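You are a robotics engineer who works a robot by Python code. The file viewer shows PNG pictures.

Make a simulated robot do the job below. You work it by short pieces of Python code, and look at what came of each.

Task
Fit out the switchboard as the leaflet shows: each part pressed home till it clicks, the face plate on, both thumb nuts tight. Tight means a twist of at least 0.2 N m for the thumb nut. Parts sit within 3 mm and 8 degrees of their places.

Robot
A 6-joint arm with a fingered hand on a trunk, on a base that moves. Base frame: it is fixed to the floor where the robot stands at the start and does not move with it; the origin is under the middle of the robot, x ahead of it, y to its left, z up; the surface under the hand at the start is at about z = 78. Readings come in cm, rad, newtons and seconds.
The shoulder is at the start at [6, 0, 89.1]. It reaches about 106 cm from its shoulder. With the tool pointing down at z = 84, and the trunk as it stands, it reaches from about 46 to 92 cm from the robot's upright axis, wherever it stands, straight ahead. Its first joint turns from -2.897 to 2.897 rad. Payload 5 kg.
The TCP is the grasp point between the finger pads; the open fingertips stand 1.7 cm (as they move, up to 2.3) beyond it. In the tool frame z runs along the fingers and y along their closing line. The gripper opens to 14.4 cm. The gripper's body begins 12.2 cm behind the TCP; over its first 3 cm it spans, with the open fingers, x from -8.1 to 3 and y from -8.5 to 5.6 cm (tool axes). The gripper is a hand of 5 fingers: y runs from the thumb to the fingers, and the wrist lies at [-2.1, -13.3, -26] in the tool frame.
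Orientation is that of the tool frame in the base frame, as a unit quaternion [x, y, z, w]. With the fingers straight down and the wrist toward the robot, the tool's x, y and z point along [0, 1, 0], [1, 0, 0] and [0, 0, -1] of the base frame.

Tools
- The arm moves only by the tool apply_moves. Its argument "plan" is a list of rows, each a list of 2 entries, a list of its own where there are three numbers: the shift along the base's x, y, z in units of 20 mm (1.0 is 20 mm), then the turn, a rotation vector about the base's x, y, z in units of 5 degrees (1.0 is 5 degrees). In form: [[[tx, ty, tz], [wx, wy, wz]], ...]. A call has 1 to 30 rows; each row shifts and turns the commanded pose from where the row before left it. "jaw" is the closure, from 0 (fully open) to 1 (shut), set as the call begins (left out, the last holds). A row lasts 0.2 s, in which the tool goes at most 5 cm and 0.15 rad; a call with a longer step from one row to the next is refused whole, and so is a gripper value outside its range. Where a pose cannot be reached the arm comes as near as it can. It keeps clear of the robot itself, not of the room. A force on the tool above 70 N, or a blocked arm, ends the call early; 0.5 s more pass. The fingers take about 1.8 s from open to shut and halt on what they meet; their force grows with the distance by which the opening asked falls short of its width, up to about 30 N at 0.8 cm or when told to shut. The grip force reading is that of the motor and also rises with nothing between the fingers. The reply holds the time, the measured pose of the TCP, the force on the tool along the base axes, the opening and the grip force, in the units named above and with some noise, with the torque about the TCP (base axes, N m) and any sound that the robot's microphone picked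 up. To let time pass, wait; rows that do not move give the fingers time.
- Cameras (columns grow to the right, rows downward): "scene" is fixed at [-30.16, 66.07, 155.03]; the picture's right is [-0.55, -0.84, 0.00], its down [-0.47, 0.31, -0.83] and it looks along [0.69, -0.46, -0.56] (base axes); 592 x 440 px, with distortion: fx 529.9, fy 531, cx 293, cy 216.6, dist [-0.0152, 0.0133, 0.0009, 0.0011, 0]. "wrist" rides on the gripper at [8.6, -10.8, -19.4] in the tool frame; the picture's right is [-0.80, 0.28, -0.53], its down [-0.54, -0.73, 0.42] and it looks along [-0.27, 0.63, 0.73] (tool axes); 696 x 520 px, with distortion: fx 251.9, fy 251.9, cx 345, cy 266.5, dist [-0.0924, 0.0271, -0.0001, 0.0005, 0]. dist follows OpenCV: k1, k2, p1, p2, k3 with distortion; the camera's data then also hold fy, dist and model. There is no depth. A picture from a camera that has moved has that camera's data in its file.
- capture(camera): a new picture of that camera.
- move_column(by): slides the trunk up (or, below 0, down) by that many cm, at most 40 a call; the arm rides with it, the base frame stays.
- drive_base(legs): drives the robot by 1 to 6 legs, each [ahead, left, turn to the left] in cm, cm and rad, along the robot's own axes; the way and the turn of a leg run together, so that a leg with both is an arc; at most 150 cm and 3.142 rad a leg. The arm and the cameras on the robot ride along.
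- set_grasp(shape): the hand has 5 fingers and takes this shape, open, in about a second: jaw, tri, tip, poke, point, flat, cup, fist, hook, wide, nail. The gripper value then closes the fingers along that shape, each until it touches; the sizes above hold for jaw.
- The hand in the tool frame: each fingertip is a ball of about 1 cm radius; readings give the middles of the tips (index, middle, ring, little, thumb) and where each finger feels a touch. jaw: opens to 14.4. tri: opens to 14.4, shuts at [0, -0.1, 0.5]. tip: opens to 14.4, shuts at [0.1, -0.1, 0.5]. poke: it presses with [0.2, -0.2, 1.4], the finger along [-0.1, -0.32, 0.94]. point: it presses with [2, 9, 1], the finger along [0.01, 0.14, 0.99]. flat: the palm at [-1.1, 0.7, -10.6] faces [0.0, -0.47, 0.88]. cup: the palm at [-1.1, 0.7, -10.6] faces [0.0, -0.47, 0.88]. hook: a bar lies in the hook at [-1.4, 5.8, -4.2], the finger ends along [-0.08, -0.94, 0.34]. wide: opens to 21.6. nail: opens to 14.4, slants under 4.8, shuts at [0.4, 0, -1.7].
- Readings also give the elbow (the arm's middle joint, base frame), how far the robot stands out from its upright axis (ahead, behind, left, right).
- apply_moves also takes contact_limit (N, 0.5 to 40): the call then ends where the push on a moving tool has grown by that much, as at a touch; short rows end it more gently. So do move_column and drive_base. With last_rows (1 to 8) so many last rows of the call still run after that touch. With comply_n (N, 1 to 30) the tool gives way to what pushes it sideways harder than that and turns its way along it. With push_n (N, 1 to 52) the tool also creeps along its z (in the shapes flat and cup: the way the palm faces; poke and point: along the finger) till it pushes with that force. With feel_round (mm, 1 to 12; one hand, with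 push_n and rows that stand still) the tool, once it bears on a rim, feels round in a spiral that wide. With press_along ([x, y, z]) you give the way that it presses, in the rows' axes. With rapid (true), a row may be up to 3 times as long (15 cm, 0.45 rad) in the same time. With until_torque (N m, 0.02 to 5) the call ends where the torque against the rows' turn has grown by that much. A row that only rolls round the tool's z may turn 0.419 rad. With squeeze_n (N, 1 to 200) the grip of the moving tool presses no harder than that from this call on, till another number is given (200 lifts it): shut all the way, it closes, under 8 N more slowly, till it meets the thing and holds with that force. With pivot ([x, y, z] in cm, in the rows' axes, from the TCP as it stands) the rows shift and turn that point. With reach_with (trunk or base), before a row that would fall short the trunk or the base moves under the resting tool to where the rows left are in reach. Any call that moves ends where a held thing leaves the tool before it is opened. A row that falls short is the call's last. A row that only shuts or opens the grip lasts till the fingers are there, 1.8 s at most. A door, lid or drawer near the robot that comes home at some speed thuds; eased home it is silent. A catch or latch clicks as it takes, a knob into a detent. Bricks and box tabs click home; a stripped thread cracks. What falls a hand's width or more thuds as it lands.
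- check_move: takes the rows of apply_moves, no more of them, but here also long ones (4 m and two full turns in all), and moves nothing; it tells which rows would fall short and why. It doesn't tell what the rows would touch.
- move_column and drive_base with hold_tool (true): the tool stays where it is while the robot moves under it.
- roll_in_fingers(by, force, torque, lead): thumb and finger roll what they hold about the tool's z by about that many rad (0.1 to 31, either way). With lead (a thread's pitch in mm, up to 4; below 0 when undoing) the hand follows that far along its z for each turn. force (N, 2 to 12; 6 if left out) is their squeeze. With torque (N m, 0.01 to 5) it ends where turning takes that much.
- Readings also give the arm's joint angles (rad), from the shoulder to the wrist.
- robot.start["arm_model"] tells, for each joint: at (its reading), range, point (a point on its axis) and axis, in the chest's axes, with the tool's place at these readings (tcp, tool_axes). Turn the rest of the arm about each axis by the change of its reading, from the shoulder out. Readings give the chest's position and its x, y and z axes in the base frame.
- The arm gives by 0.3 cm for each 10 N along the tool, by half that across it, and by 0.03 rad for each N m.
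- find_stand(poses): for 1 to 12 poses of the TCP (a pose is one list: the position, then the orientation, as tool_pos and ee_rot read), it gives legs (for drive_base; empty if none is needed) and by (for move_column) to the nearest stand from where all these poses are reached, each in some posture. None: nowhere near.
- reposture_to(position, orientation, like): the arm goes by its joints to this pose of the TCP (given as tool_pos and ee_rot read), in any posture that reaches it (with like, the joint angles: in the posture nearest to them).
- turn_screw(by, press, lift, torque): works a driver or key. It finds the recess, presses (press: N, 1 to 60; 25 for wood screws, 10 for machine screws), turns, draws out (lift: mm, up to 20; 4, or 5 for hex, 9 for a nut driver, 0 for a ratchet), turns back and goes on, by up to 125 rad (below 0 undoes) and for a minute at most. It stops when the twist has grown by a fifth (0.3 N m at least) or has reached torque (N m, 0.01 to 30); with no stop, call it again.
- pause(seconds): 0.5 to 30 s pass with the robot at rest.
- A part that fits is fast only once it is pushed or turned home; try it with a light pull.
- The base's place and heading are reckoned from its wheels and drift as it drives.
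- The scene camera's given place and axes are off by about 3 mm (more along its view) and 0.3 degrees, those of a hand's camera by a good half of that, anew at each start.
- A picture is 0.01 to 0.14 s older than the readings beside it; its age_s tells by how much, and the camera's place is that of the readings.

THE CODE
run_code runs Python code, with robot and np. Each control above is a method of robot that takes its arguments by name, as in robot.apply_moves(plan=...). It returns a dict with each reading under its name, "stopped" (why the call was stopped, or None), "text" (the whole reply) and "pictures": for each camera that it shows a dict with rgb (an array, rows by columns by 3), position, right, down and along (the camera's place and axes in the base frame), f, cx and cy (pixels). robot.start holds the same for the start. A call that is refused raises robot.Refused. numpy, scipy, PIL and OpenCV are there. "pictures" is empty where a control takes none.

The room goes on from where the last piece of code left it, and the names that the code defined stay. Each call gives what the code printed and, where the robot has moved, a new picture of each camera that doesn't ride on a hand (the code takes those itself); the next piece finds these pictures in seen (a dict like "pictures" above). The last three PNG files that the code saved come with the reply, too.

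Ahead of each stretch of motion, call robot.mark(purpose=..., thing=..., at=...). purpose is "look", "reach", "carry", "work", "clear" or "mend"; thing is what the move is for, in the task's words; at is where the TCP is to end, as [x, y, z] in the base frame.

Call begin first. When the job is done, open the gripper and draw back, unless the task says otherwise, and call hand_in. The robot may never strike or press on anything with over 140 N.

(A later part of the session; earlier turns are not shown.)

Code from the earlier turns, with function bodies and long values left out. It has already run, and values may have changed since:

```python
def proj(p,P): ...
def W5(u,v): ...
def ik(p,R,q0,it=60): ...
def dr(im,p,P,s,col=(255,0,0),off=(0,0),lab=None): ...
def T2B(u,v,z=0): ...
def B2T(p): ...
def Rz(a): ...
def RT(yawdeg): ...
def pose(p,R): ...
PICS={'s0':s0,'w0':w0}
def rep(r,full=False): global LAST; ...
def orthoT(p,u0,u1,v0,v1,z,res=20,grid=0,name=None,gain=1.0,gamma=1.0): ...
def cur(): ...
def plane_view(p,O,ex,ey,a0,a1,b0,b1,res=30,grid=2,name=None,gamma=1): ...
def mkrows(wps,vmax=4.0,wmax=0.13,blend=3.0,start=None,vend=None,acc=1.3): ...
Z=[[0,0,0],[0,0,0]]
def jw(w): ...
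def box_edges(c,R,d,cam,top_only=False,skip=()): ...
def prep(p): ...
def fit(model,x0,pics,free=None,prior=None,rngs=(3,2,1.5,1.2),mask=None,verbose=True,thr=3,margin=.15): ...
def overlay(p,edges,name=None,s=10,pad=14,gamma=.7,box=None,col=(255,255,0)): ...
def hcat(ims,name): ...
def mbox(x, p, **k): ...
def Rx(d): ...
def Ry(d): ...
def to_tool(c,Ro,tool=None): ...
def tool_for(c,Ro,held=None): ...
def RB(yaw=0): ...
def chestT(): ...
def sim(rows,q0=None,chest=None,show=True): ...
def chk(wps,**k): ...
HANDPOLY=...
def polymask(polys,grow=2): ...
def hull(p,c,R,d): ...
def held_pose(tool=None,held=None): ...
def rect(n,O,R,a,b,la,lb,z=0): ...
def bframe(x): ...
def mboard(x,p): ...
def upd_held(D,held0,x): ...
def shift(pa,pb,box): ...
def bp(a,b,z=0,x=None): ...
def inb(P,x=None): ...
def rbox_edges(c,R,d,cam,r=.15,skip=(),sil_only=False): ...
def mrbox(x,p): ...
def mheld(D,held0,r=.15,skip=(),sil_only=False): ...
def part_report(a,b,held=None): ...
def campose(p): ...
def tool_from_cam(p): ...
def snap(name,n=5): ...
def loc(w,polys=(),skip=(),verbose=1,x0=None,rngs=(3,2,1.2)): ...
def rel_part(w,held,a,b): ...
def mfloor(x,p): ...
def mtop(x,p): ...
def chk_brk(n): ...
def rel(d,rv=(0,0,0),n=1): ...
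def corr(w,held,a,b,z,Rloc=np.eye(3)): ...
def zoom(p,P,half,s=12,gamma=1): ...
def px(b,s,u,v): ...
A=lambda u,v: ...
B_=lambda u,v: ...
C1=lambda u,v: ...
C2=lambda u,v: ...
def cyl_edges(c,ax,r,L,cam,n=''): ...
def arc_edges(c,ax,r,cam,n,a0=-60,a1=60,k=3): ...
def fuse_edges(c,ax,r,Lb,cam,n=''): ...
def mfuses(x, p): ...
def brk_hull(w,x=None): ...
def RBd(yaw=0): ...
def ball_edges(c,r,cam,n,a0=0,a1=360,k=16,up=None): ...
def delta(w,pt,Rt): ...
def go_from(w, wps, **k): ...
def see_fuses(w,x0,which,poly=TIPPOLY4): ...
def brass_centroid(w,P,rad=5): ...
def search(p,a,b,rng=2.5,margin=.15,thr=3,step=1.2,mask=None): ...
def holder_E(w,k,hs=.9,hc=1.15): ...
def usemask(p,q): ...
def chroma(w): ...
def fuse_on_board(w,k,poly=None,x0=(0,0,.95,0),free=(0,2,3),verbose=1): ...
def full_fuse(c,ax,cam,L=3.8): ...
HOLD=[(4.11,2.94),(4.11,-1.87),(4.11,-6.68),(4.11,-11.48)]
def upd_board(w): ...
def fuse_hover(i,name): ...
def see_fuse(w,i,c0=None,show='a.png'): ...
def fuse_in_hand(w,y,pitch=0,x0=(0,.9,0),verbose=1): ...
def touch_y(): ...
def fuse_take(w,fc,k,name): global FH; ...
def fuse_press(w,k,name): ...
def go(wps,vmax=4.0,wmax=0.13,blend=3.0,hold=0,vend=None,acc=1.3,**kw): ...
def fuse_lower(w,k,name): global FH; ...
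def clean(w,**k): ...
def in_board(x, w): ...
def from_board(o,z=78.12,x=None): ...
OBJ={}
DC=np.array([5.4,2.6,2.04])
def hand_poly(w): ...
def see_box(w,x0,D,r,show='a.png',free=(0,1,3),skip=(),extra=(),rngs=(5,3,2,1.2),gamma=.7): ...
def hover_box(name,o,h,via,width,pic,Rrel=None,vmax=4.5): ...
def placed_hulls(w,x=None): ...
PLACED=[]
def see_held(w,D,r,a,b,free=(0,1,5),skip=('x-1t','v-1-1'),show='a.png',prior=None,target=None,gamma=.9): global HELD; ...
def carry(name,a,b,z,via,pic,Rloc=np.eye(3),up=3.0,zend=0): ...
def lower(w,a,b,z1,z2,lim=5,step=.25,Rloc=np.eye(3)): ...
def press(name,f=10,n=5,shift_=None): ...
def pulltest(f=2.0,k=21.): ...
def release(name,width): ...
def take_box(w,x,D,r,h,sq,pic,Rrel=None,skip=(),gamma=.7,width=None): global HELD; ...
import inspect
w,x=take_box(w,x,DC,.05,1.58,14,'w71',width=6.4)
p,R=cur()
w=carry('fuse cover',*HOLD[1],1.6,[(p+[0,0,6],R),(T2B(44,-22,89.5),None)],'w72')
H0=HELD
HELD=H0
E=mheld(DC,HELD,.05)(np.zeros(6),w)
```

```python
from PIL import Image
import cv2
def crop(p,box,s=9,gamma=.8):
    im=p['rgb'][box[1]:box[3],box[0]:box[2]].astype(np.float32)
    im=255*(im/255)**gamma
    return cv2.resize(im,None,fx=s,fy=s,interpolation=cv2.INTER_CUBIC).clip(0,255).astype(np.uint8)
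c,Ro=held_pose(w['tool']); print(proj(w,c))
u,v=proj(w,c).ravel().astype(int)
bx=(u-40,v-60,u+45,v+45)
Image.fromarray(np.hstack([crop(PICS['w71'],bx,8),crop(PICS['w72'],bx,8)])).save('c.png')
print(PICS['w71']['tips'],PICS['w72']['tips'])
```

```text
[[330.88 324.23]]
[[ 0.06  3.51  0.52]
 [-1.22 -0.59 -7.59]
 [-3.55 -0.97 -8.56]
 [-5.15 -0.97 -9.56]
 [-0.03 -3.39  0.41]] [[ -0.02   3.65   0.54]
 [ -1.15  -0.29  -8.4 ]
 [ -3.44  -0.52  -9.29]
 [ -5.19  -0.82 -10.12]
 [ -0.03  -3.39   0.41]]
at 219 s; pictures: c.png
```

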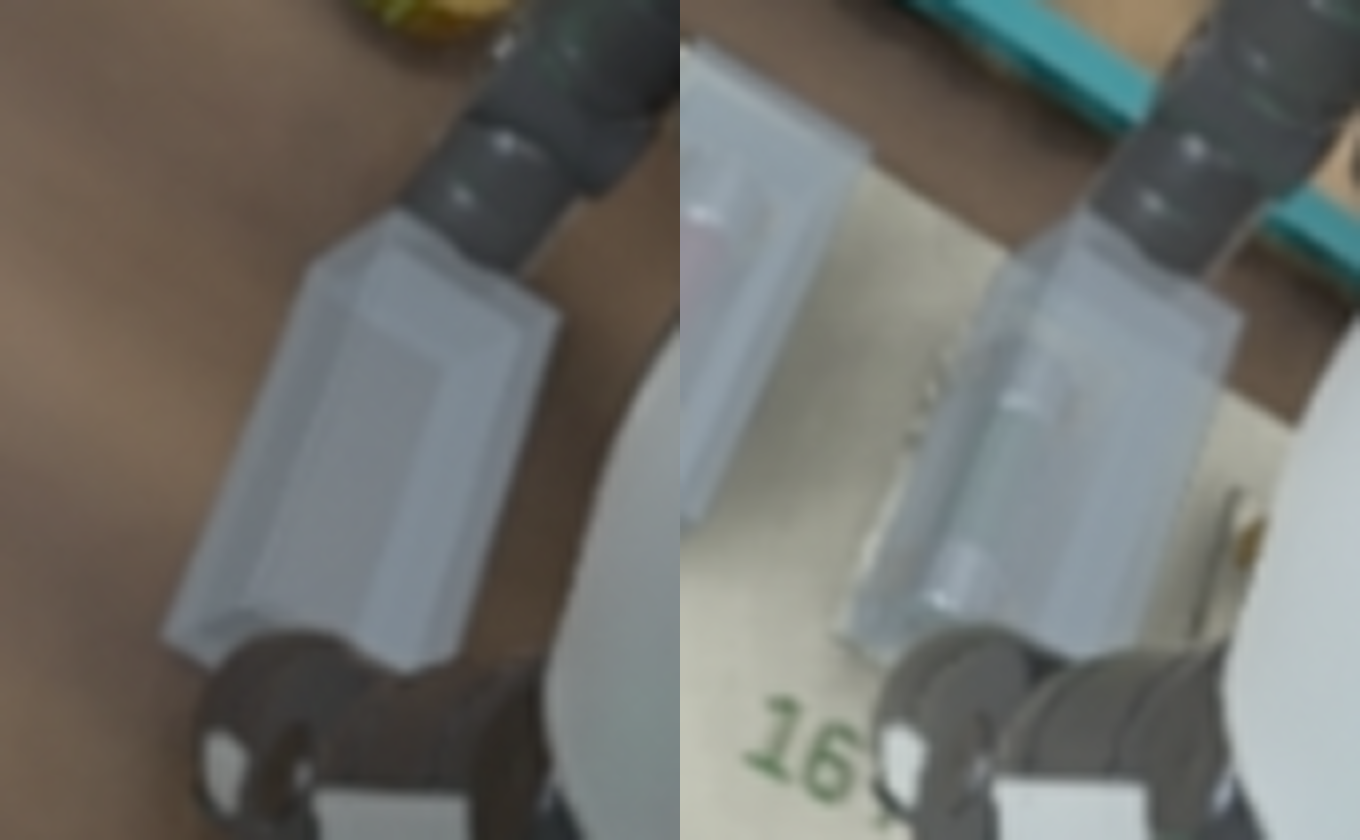

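```python
HELD=H0
d,rv=corr(w,HELD,*HOLD[1],1.5); print(d,rv)
robot.mark(purpose='work',thing='fuse cover',at=(cur()[0]+[d[0],d[1],-1.5]).tolist())
rep(robot.apply_moves(plan=rel([d[0],d[1],0],[0,0,rv[2]],1)+[Z]*7,push_n=10,press_along=[0,0,-1]))
w=snap('w73')
see_held(w,DC,.05,*HOLD[1],skip=('x-1t',),target=(5.4,2.6,0))
```

```text
[ 0.06  0.05 -0.03] [-0.33  0.01  1.36]
t220.8 B [44.94 18.75 82.46] T [46.98 12.81 82.46] F [-0.4, -0.8, 10.6] M [-0.02, -0.01, -0.01] w 4.86 g 13.6 | mean force: [-0.33, -0.65, 5.18] ; touch: [[-0.09, 2.84, 0.45], -, -, -, [0.05, -2.48, 0.36]] ; joints allow a turn about the tool's z of: [3.491, -0.175] ; heard: snap
board seen [43.042, 14.624, 80.453, 0.208]
fit [0.051, -0.081, 0.0, 0.0, 0.0, 0.722] rms 0.33 med 0.21 n 109
{(0, 'y-1t'): (-0.1, 24), (0, 'v-1+1'): (-0.64, 5), (0, 'y+1b'): (-0.3, 29), (0, 'x+1t'): (-0.19, 14), (0, 'y+1t'): (0.21, 30), (0, 'v+1+1'): (0.09, 7)}
part-target [ 0.1  -0.01 -0.05] rot [ 0.39 -0.25  0.36]
touch y 0.29 cam y 0.35
at 221 s; pictures: scene, a.png
```

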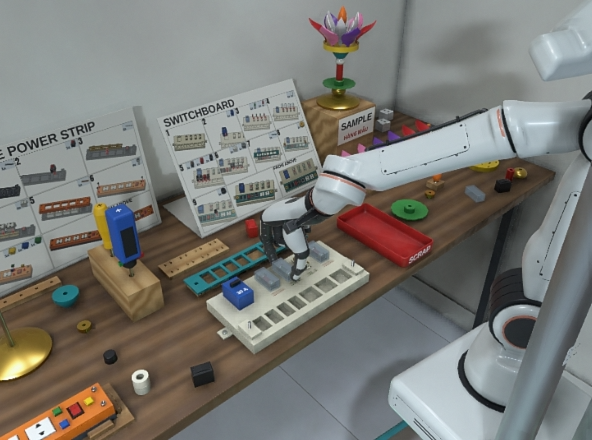

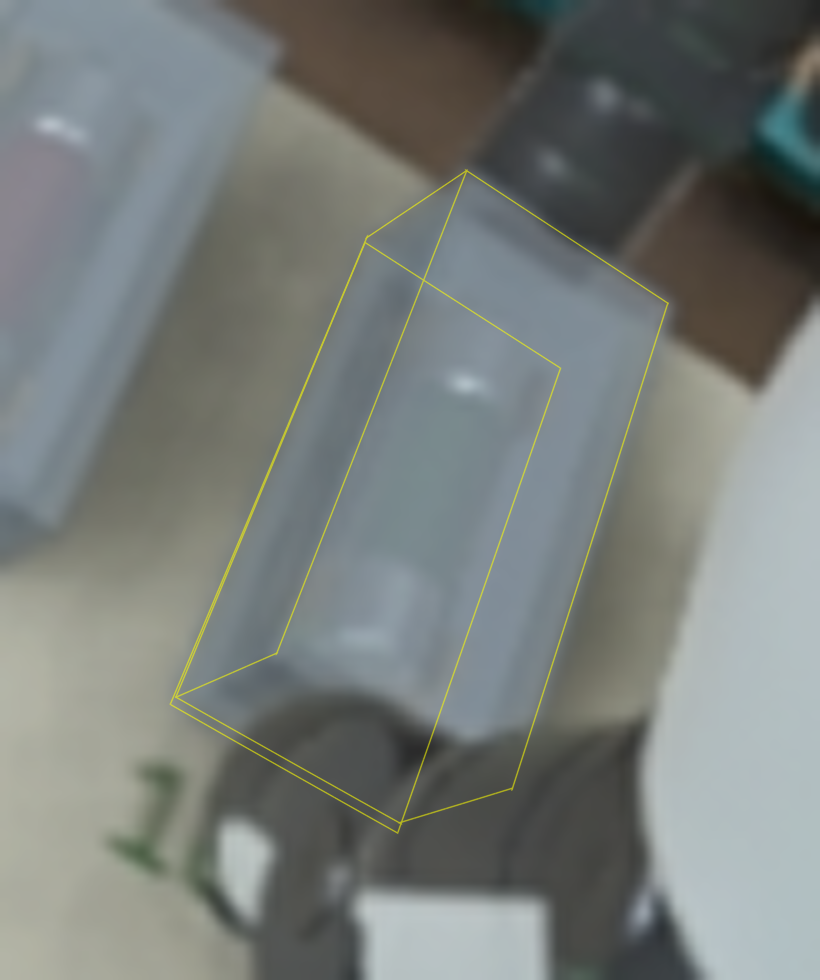

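```python
PLACED.append((*HOLD[1],DC))
release('fuse cover',6.6)
p,R=cur()
w,x0=hover_box('fuse cover',OBJ['cov4'],4.2,[(p+[0,0,5.5],R),(T2B(42,-30,89.5),RT(-14))],7.4,'w74')
x=see_box(w,x0,DC,.05)
```

```text
t221.9 B [44.96 18.81 82.55] T [47.01 12.86 82.55] F [0.0, -0.4, 0.1] M [0.02, 0.03, 0.01] w 6.38 g 0.1 | mean force: [-0.12, -0.08, 1.11] ; joints allow a turn about the tool's z of: [3.491, -0.175]
CHECK: would fall short: row 7, 8, 9, 10, 11, 12, 13, 14, 15, 16, 17 (row 7: the arm would meet the robot's body; short by 4.3 cm and 0.035 rad; another posture of the arm reaches the last pose; with reach_with the robot looks for a place from which the rows are in reach)
fingertips at the last pose, as now bent (base frame): [[50.3, -45.4, 82.2], [45.2, -45.2, 90.5], [44.4, -47.4, 91.7], [43.8, -49.1, 92.5], [41.8, -43.2, 82.4]]
Traceback (most recent call last):
  File "code107", line 5, in <module>
    w,x0=hover_box('fuse cover',OBJ['cov4'],4.2,[(p+[0,0,5.5],R),(T2B(42,-30,89.5),RT(-14))],7.4,'w74')
         ~~~~~~~~~^^^^^^^^^^^^^^^^^^^^^^^^^^^^^^^^^^^^^^^^^^^^^^^^^^^^^^^^^^^^^^^^^^^^^^^^^^^^^^^^^^^^^
  File "code85", line 21, in hover_box
    go(via+[(pt+[0,0,3],Rt),(pt,Rt)],jaw=jw(width),squeeze_n=200,vmax=vmax,wmax=.14,blend=3.5)
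    ~~^^^^^^^^^^^^^^^^^^^^^^^^^^^^^^^^^^^^^^^^^^^^^^^^^^^^^^^^^^^^^^^^^^^^^^^^^^^^^^^^^^^^^^^^
  File "code77", line 8, in go
    if 'every row is in reach' not in c['text']: print('CHECK:',c['text']); raise RuntimeError('check')
                                                                            ^^^^^^^^^^^^^^^^^^^^^^^^^^^
RuntimeError: check
at 222 s; pictures: scene
```

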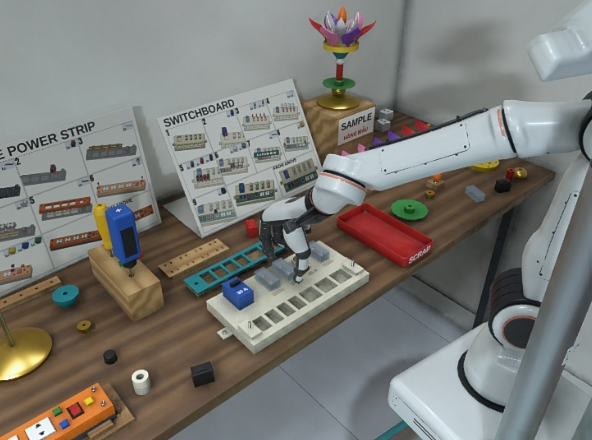

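```python
p,R=cur()
w,x0=hover_box('fuse cover',OBJ['cov4'],4.2,[(p+[0,0,5],R),(T2B(49,-4,89),RT(0)),(T2B(46.5,-28,89.5),RT(-8))],7.4,'w74')
x=see_box(w,x0,DC,.05)
```

```text
t226.7 B [ 46.01 -44.02  82.68] T [ 39.96 -49.58  82.68] F [-0.4, 0.6, 0.2] M [-0.01, -0.05, 0.02] w 7.39 g 0.1 | joints allow a turn about the tool's z of: [0.349, -1.571]
fit [39.952, -49.614, 78.12, -21.304, 5.4, 2.6, 2.04, 0.05] rms 0.22 med 0.18 n 135
{(0, 'x-1b'): (0.07, 13), (0, 'x-1t'): (0.07, 15), (0, 'y-1t'): (-0.24, 28), (0, 'v-1+1'): (-0.34, 3), (0, 'y+1b'): (0.08, 28), (0, 'x+1t'): (-0.31, 13), (0, 'y+1t'): (0.18, 29), (0, 'v+1+1'): (-0.03, 6)}
in tool [0.18 0.15 4.6 ] yaw err [-0.46  0.2   0.06]
at 227 s; pictures: scene, a.png
```

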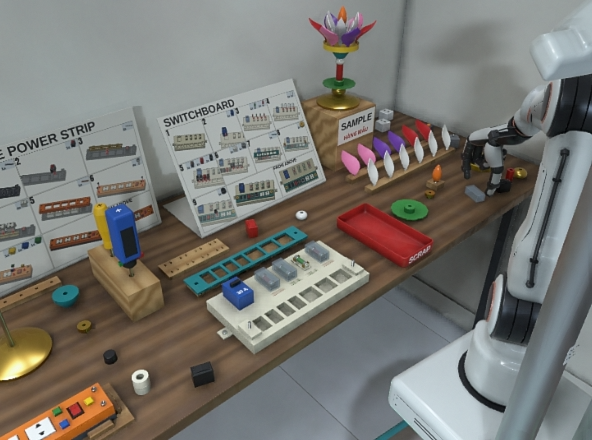

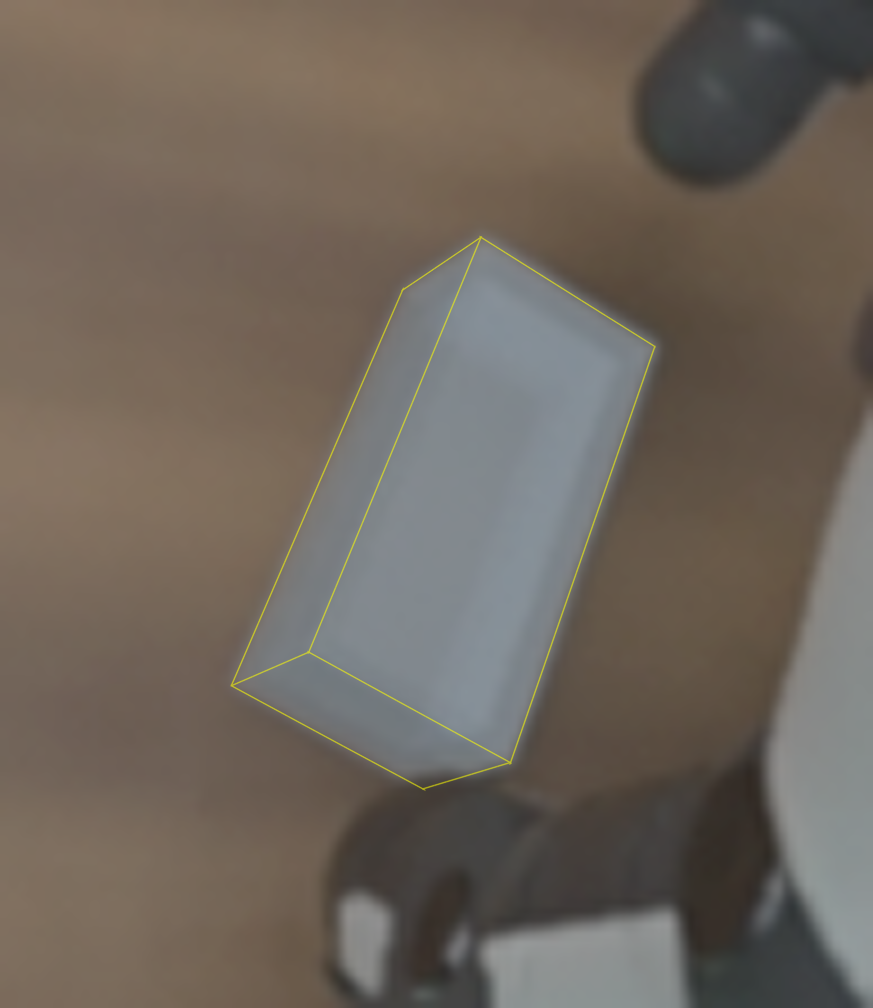

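```python
w,x=take_box(w,x,DC,.05,1.55,14,'w75',width=6.4)
Image.open('a.png').save('b.png')
p,R=cur()
w=carry('fuse cover',*HOLD[2],1.6,[(p+[0,0,7],R),(T2B(46.5,-28,90),RT(-8)),(T2B(48.5,-4,88.5),None)],'w76')
see_held(w,DC,.05,*HOLD[2],skip=('x-1t','x-1b'),target=(5.4,2.6,0))
```

```text
t228.1 B [ 46.04 -44.18  80.26] T [ 39.97 -49.74  80.26] F [0.6, 0.0, 0.7] M [0.0, -0.03, 0.0] w 6.45 g 0.1 | joints allow a turn about the tool's z of: [0.349, -1.571]
t229.2 B [ 46.09 -43.99  80.29] T [ 40.04 -49.56  80.29] F [-0.6, 0.0, 0.9] M [0.01, 0.0, 0.01] w 5.13 g 14.3 | mean force: [-0.32, 0.15, 0.26] ; touch: [[-0.04, 2.66, 0.46], -, -, -, [0.05, -2.71, 0.32]] ; joints allow a turn about the tool's z of: [0.349, -1.571]
fit [40.088, -49.637, 78.12, -21.271, 5.4, 2.6, 2.04, 0.05] rms 0.26 med 0.19 n 111
{(0, 'x-1b'): (0.34, 2), (0, 'y-1t'): (-0.31, 25), (0, 'v-1+1'): (-0.48, 4), (0, 'y+1b'): (0.17, 29), (0, 'x+1t'): (-0.21, 14), (0, 'y+1t'): (0.06, 30), (0, 'v+1+1'): (0.03, 7)}
in tool [0.01 0.02 2.12] yaw err [-0.02 -0.14  0.11]
HELD [0.01 0.02 2.12] touch y 0.08500000000000009
t233.2 B [45.74 13.74 84.21] T [47.13  7.73 84.21] F [-0.8, -0.5, -1.4] M [0.02, -0.01, 0.0] w 4.91 g 14.1 | touch: [[0.03, 2.68, 0.46], -, -, -, [-0.04, -2.69, 0.41]] ; joints allow a turn about the tool's z of: [3.665, 0.0]
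board seen [42.997, 14.779, 80.32, 0.125]
fit [-0.051, 0.024, 0.0, 0.0, 0.0, 0.371] rms 0.38 med 0.20 n 96
{(0, 'y-1t'): (0.2, 24), (0, 'v-1+1'): (-0.33, 5), (0, 'y+1b'): (-0.07, 17), (0, 'x+1t'): (-0.14, 14), (0, 'y+1t'): (-0.03, 29), (0, 'v+1+1'): (0.05, 7)}
part-target [-0.06 -0.26  1.63] rot [0.12 0.05 0.29]
touch y 0.11 cam y -0.02
at 233 s; pictures: scene, b.png, a.png
```

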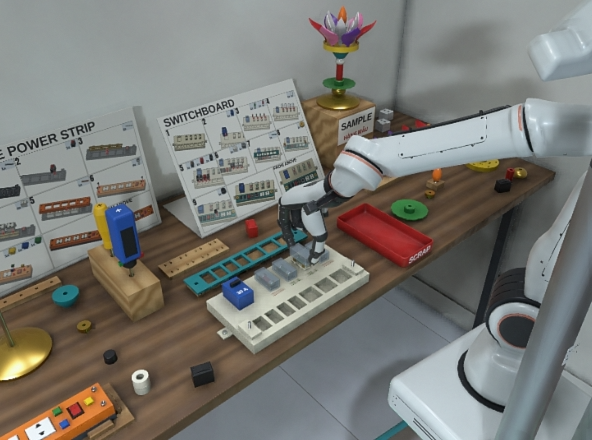

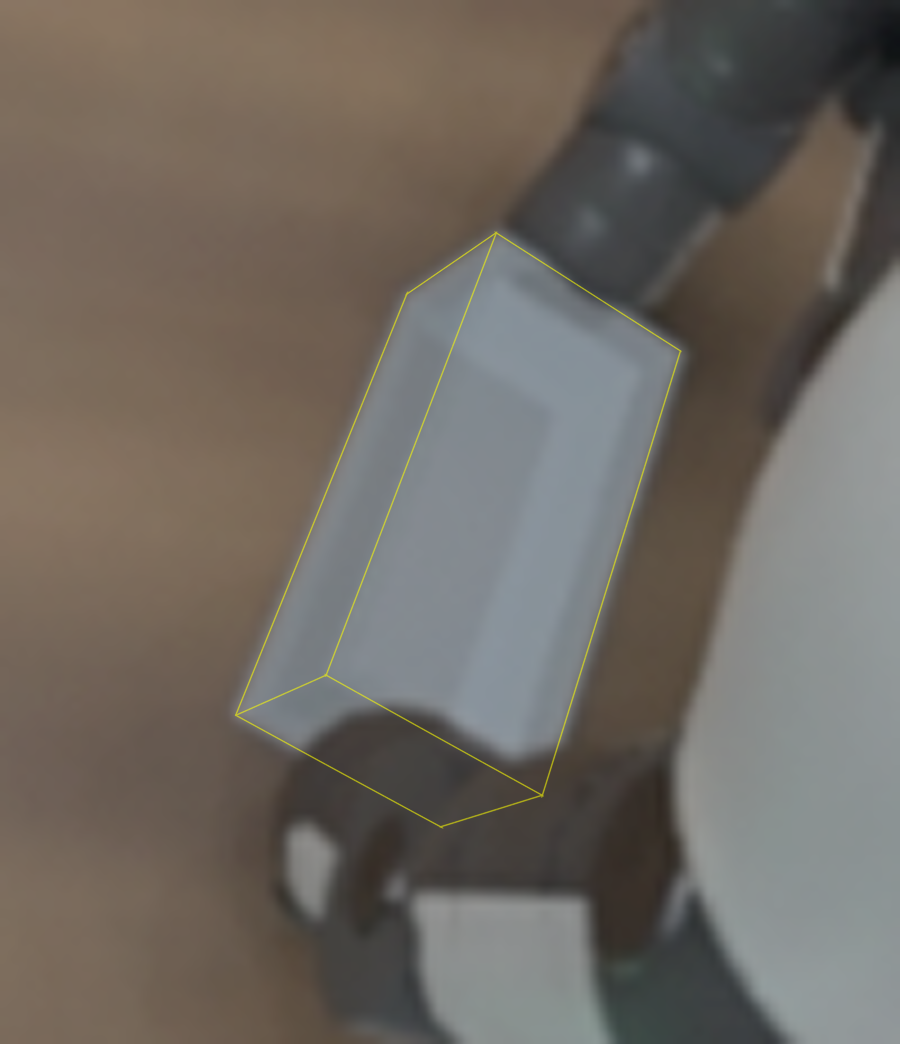

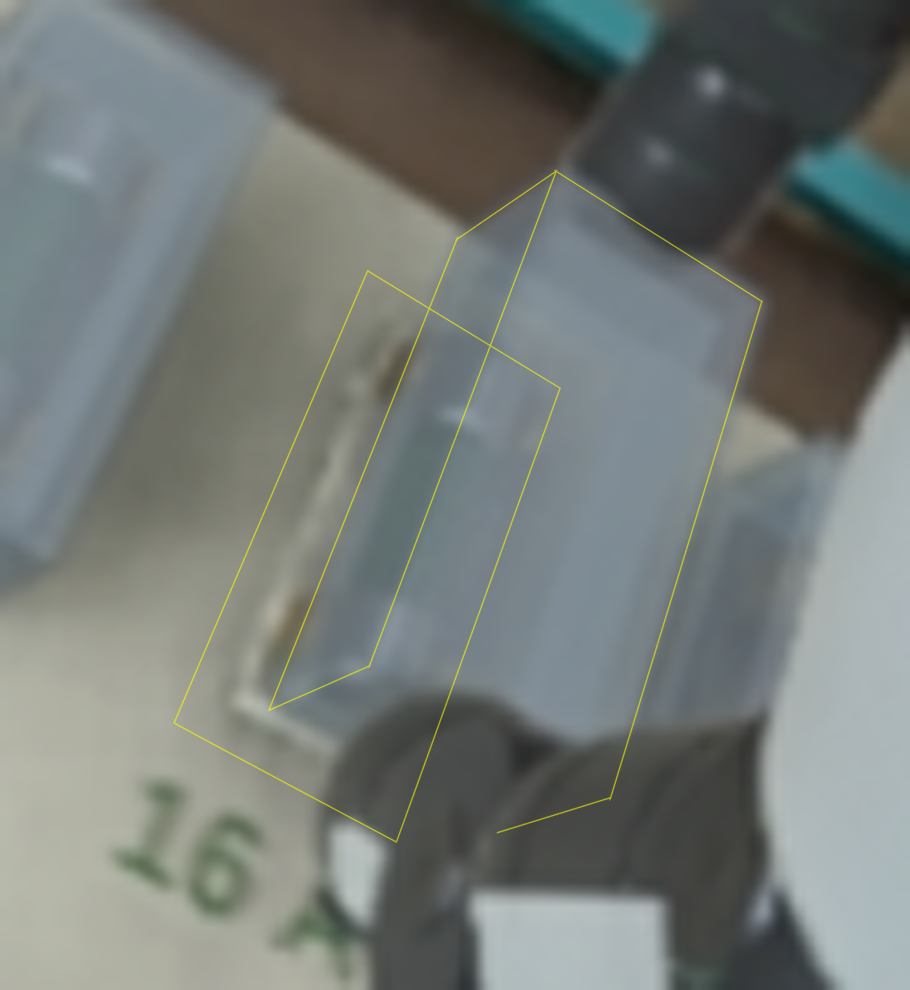

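```python
d,rv=corr(w,HELD,*HOLD[2],1.45); print(d,rv)
rep(robot.apply_moves(plan=rel(d,[0,0,rv[2]],2),contact_limit=5))
w=snap('w77')
dd,rr=see_held(w,DC,.05,*HOLD[2],skip=('x-1t','x-1b'),target=(5.4,2.6,0),show='b.png')
if np.abs(dd[:2]).max()<.14:
    d,rv=corr(w,HELD,*HOLD[2],1.45)
    robot.mark(purpose='work',thing='fuse cover',at=(cur()[0]+[d[0],d[1],-1.45]).tolist())
    rep(robot.apply_moves(plan=rel([d[0],d[1],0],[0,0,0],1)+[Z]*7,push_n=10,press_along=[0,0,-1]))
    w=snap('w78')
    see_held(w,DC,.05,*HOLD[2],skip=('x-1t',),target=(5.4,2.6,0))
```

```text
[ 0.02  0.27 -0.18] [-0.11 -0.06 -0.29]
t234.6 B [45.8  14.03 83.99] T [47.23  8.01 83.99] F [-0.2, 0.9, -0.6] M [0.0, -0.01, 0.01] w 4.91 g 13.5 | touch: [[-0.05, 2.68, 0.52], -, -, -, [0.01, -2.71, 0.39]] ; joints allow a turn about the tool's z of: [3.491, 0.0]
board seen [42.962, 14.578, 80.392, 0.14]
fit [0.016, -0.018, 0.0, 0.0, 0.0, 0.087] rms 0.44 med 0.29 n 109
{(0, 'y-1t'): (0.21, 24), (0, 'v-1+1'): (-0.06, 6), (0, 'y+1b'): (-0.31, 28), (0, 'x+1t'): (-0.0, 14), (0, 'y+1t'): (0.01, 30), (0, 'v+1+1'): (0.05, 7)}
part-target [-0.    0.15  1.45] rot [ 0.19 -0.09  0.36]
touch y 0.1 cam y -0.01
at 235 s; pictures: scene, b.png
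```

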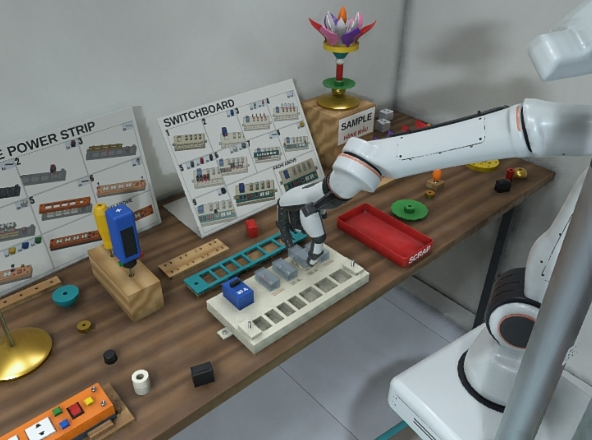

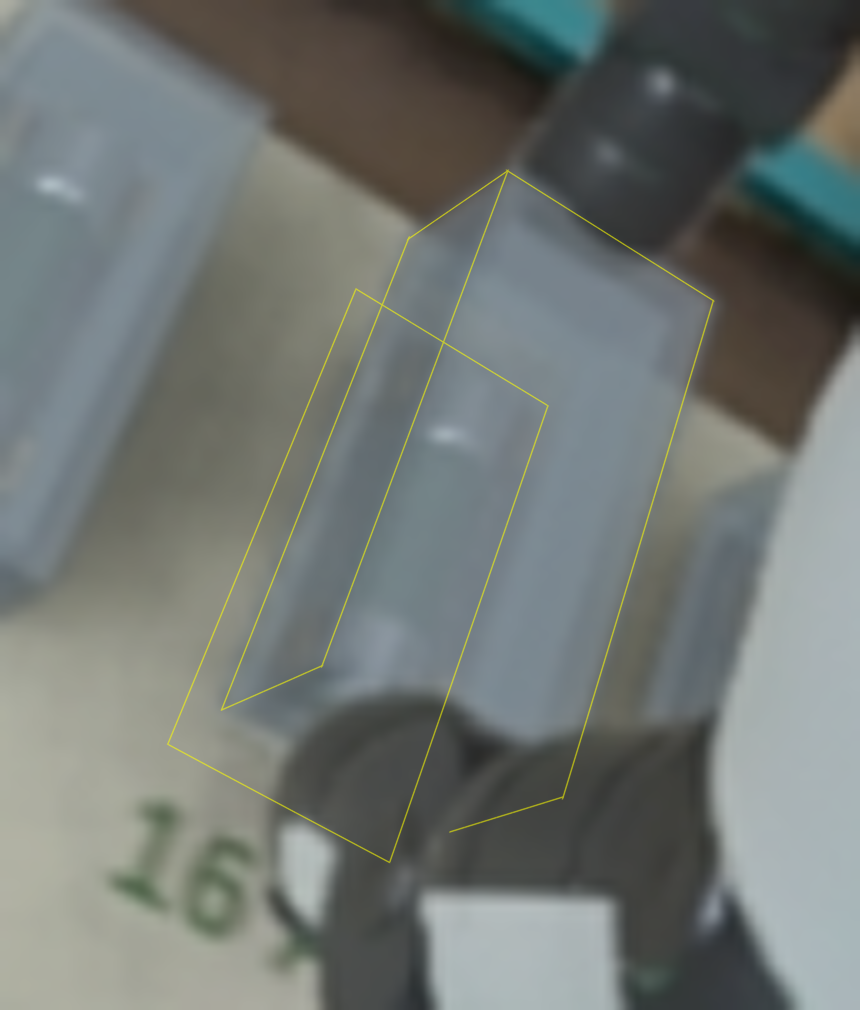

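```python
d,rv=corr(w,HELD,*HOLD[2],1.45); d*=.8
robot.mark(purpose='work',thing='fuse cover',at=(cur()[0]+[d[0],d[1],-1.45]).tolist())
rep(robot.apply_moves(plan=rel([d[0],d[1],0],[0,0,0],1)+[Z]*7,push_n=10,press_along=[0,0,-1]))
w=snap('w78')
see_held(w,DC,.05,*HOLD[2],skip=('x-1t',),target=(5.4,2.6,0))
```

```text
t236.3 B [45.87 13.96 82.56] T [47.29  7.94 82.56] F [-3.2, -0.2, 10.1] M [-0.02, 0.13, -0.01] w 5.0 g 14.0 | mean force: [-2.0, -0.07, 5.82] ; touch: [[0.13, 2.59, 0.53], -, -, -, [0.03, -2.84, 0.36]] ; joints allow a turn about the tool's z of: [3.491, 0.0] ; heard: snap
board seen [43.035, 14.693, 80.439, 0.186]
fit [-0.04, -0.03, 0.0, 0.0, 0.0, -0.176] rms 0.37 med 0.21 n 110
{(0, 'x-1b'): (0.78, 1), (0, 'y-1t'): (-0.05, 24), (0, 'v-1+1'): (-0.21, 6), (0, 'y+1b'): (-0.45, 29), (0, 'x+1t'): (-0.23, 14), (0, 'y+1t'): (0.09, 30), (0, 'v+1+1'): (0.39, 6)}
part-target [-0.    0.03  0.07] rot [ 0.19 -0.11  0.11]
touch y -0.01 cam y -0.05
at 236 s; pictures: scene, a.png
```

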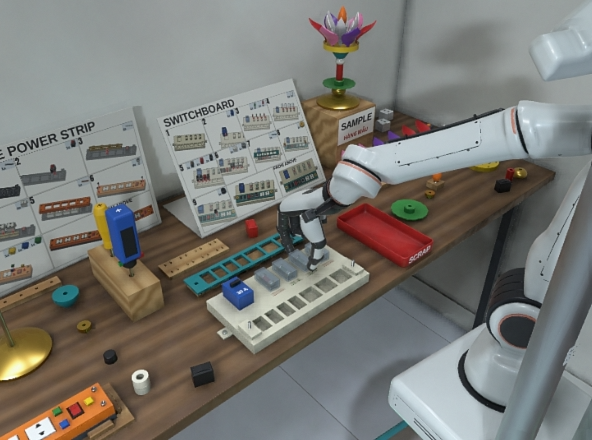

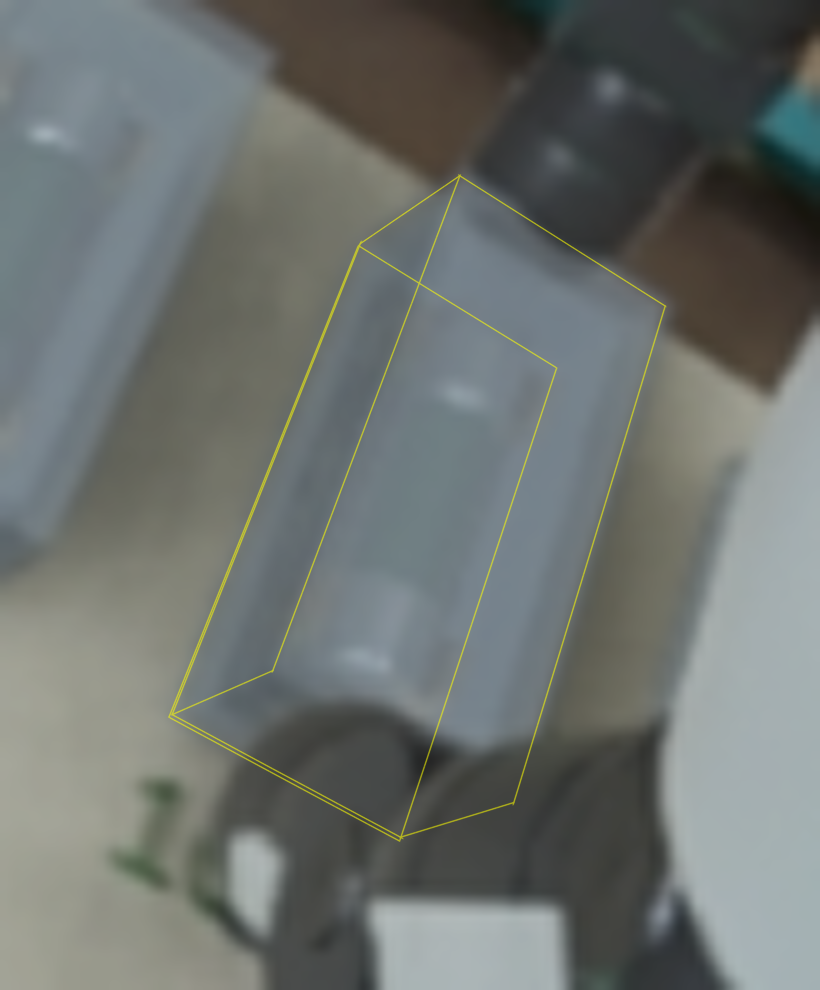

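```python
PLACED.append((*HOLD[2],DC))
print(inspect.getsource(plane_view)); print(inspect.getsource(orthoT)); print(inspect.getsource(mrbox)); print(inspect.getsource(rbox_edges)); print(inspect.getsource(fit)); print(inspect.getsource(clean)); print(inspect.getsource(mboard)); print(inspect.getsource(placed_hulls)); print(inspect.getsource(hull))
import os
print(sorted(os.listdir('.')))
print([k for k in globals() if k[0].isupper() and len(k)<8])
```

```text
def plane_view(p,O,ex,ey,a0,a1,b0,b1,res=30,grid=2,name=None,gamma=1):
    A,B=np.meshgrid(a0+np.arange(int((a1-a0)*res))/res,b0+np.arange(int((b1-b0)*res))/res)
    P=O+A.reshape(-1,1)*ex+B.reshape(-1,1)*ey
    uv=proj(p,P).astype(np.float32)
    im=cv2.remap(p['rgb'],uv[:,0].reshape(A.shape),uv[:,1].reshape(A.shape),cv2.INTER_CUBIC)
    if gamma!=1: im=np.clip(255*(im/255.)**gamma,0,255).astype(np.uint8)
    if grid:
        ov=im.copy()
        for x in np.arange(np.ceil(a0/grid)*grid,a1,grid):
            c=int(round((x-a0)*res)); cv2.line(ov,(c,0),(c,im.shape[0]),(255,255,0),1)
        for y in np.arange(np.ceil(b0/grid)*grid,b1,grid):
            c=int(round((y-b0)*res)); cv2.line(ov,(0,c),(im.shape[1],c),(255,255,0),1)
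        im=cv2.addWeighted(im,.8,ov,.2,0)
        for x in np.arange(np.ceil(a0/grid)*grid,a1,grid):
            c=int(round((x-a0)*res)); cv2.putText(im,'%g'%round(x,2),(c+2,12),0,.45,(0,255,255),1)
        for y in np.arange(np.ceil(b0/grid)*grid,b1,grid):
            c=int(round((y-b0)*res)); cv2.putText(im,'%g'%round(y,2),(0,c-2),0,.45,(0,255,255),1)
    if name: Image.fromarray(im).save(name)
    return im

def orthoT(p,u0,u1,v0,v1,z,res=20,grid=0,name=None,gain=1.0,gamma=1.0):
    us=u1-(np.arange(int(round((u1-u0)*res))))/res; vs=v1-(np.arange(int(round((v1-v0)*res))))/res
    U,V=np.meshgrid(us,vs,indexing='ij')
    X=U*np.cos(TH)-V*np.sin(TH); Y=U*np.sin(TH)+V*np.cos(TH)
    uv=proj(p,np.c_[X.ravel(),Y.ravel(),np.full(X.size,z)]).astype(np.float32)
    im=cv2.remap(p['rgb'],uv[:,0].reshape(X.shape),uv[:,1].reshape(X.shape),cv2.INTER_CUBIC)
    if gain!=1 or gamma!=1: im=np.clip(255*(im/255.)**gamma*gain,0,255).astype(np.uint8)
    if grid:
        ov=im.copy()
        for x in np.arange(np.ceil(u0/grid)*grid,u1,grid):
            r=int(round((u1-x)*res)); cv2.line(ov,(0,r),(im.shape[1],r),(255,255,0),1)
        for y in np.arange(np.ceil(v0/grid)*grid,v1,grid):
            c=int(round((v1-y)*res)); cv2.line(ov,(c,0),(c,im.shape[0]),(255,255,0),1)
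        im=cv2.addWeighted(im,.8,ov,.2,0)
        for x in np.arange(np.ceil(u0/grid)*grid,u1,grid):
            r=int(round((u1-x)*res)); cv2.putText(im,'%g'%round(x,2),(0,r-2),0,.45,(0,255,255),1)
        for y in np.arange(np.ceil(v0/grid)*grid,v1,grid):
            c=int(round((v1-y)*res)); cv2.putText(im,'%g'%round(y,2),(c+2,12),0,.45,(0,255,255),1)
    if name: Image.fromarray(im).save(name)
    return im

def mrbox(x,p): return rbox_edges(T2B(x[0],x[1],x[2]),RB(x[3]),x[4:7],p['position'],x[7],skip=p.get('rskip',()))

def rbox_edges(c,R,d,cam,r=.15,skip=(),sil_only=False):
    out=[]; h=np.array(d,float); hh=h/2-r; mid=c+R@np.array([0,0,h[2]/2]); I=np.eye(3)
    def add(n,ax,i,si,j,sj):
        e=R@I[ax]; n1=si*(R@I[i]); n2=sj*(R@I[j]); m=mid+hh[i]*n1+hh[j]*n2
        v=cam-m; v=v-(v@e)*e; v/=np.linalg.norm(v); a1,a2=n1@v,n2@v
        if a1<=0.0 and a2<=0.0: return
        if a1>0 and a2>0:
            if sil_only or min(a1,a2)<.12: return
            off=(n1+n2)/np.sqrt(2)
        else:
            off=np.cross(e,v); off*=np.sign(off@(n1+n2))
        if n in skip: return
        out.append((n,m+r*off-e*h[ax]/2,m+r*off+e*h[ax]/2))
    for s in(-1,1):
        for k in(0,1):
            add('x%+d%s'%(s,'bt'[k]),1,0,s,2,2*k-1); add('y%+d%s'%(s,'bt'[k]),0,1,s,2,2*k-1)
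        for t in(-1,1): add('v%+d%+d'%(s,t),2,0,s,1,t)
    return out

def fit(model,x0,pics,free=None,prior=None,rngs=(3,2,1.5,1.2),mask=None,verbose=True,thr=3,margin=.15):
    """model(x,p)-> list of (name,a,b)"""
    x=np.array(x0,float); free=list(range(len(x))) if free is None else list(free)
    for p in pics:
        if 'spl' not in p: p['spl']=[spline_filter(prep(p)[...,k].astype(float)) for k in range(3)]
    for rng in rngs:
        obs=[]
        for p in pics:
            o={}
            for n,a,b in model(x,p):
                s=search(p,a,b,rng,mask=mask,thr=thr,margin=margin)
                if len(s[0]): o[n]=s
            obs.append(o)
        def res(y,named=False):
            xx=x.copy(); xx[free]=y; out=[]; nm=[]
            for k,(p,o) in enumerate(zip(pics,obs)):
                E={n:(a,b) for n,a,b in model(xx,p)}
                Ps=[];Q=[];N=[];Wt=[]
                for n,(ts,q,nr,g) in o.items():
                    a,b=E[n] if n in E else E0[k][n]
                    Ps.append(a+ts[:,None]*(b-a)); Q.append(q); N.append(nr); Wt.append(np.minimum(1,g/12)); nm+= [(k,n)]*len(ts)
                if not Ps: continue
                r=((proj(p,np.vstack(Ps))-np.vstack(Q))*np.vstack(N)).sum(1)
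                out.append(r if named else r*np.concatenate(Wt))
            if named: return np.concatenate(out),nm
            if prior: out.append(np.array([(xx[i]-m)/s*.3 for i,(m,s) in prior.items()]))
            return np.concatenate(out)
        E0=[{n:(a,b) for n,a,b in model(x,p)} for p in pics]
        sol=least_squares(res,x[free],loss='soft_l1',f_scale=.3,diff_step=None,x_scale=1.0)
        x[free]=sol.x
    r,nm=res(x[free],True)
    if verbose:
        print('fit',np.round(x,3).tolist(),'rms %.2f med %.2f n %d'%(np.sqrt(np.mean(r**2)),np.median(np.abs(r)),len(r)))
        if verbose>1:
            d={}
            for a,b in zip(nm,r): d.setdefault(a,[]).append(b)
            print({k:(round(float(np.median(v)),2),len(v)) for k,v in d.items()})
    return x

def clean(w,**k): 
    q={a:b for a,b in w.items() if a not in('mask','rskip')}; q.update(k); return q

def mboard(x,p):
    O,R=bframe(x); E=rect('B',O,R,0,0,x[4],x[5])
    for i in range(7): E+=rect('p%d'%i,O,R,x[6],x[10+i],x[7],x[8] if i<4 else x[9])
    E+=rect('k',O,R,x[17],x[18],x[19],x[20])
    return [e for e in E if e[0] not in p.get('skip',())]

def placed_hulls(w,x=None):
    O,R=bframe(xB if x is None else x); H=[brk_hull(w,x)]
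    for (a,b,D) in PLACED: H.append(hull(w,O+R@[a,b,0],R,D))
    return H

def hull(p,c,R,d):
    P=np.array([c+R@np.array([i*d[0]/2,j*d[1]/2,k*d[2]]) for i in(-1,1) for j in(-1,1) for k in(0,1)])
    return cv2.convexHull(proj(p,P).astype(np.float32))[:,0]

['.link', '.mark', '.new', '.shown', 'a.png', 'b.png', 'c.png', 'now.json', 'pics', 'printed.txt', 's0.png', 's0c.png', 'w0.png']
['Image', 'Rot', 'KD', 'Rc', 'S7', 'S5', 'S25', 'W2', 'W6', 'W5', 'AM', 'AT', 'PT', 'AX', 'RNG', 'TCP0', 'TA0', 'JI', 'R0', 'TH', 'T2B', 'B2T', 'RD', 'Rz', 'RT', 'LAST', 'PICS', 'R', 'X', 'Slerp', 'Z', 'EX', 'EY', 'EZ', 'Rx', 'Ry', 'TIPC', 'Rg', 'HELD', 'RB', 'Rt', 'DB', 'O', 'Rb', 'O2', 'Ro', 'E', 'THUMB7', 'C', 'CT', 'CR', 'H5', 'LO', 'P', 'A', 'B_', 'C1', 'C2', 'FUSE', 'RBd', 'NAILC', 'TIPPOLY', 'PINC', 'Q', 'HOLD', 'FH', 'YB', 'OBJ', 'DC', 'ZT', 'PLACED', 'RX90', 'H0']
at 236 s; pictures: none, as the robot has not moved
```

```python
def bestpics(P,n=6,names=None):
    out=[]
    for k,p in PICS.items():
        if 'rgb' not in p or not k.startswith('w'): continue
        d=np.array(P)-p['position']
        if d@np.array(p['along'])<=2: continue
        uv=proj(p,P)[0]
        if 15<uv[0]<680 and 15<uv[1]<505 and np.degrees(np.arccos(d@np.array(p['along'])/np.linalg.norm(d)))<62:
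            hp=cv2.pointPolygonTest(np.array(HANDPOLY,np.float32),(float(uv[0]),float(uv[1])),True)
            if hp<-6: out.append((round(np.linalg.norm(d),1),k,uv.round().tolist()))
    return sorted(out)[:n]
for nm,P in dict(sw1=T2B(*from_board(OBJ['sw1'])[:2],80),red=T2B(66.2,7.4,80),sw2=T2B(37,-58,80),lamp=T2B(73.6,-72.6,80),dim=T2B(62.8,-71,80),so2=T2B(85.7,-63.8,80),so1=T2B(89.5,-71,80),leaf=T2B(80,-3,90)).items():
    print(nm,bestpics(P))
print(OBJ); print(W5 if isinstance(W5,(list,tuple)) else type(W5))
```

```text
sw1 [(np.float64(20.5), 'w57', [238.0, 320.0]), (np.float64(20.9), 'w18', [24.0, 358.0]), (np.float64(21.0), 'w12', [24.0, 356.0]), (np.float64(21.0), 'w13', [22.0, 357.0]), (np.float64(21.0), 'w17', [23.0, 354.0]), (np.float64(21.0), 'w20', [24.0, 357.0])]
red [(np.float64(34.9), 'w29', [462.0, 397.0]), (np.float64(35.0), 'w30', [462.0, 397.0]), (np.float64(36.5), 'w28', [447.0, 399.0]), (np.float64(37.3), 'w54', [344.0, 197.0]), (np.float64(37.9), 'w55', [343.0, 201.0]), (np.float64(38.0), 'w53', [343.0, 200.0])]
sw2 [(np.float64(31.8), 'w71', [446.0, 427.0]), (np.float64(33.5), 'w70', [429.0, 426.0]), (np.float64(67.9), 'w0', [411.0, 478.0])]
lamp [(np.float64(57.0), 'w75', [433.0, 177.0]), (np.float64(58.1), 'w74', [423.0, 183.0]), (np.float64(60.1), 'w1', [350.0, 319.0]), (np.float64(60.1), 'w2', [350.0, 319.0])]
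dim [(np.float64(91.5), 'w6', [519.0, 450.0])]
so2 [(np.float64(38.8), 'w3', [320.0, 391.0]), (np.float64(62.0), 'w75', [393.0, 122.0]), (np.float64(62.9), 'w74', [386.0, 129.0]), (np.float64(63.0), 'w1', [330.0, 262.0]), (np.float64(63.0), 'w2', [329.0, 262.0])]
so1 [(np.float64(32.0), 'w4', [415.0, 457.0]), (np.float64(32.0), 'w5', [415.0, 457.0]), (np.float64(42.3), 'w3', [360.0, 426.0]), (np.float64(68.4), 'w75', [414.0, 129.0]), (np.float64(69.3), 'w74', [406.0, 135.0])]
leaf [(np.float64(43.8), 'w67', [604.0, 504.0]), (np.float64(47.5), 'w54', [450.0, 152.0]), (np.float64(47.8), 'w55', [448.0, 157.0]), (np.float64(47.9), 'w53', [449.0, 157.0]), (np.float64(49.3), 'w50', [473.0, 172.0]), (np.float64(49.4), 'w49', [467.0, 176.0])]
{'cov1': array([ 2.36, 27.38, 66.29]), 'cov2': array([ 7.89, 42.6 , -1.44]), 'cov3': array([ -2.95, -56.93,   3.28]), 'cov4': array([ -3.25, -64.24, -21.46]), 'sw1': array([-6.7 , 26.16, 71.41]), 'red': array([ 23.19,  -7.21, -22.69])}
<class 'function'>
at 236 s; pictures: none, as the robot has not moved
```

```python
ims=[zoom(PICS['w57'],T2B(*from_board(OBJ['sw1'])[:2],80),(40,40),6,.5)[0],zoom(PICS['w54'],T2B(66.2,7.4,80),(24,24),10,.7)[0],zoom(PICS['w70'],T2B(37,-58,80),(30,30),8,.5)[0]]
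hcat(ims,'a.png')
Image.fromarray(cv2.resize(PICS['w75']['rgb'][80:280,330:560],None,fx=5,fy=5,interpolation=cv2.INTER_CUBIC)).save('b.png')
Image.fromarray(cv2.resize(PICS['w54']['rgb'][20:260,300:640],None,fx=4,fy=4,interpolation=cv2.INTER_CUBIC)).save('c.png')
```

```text
at 236 s; pictures: a.png, b.png, c.png
```

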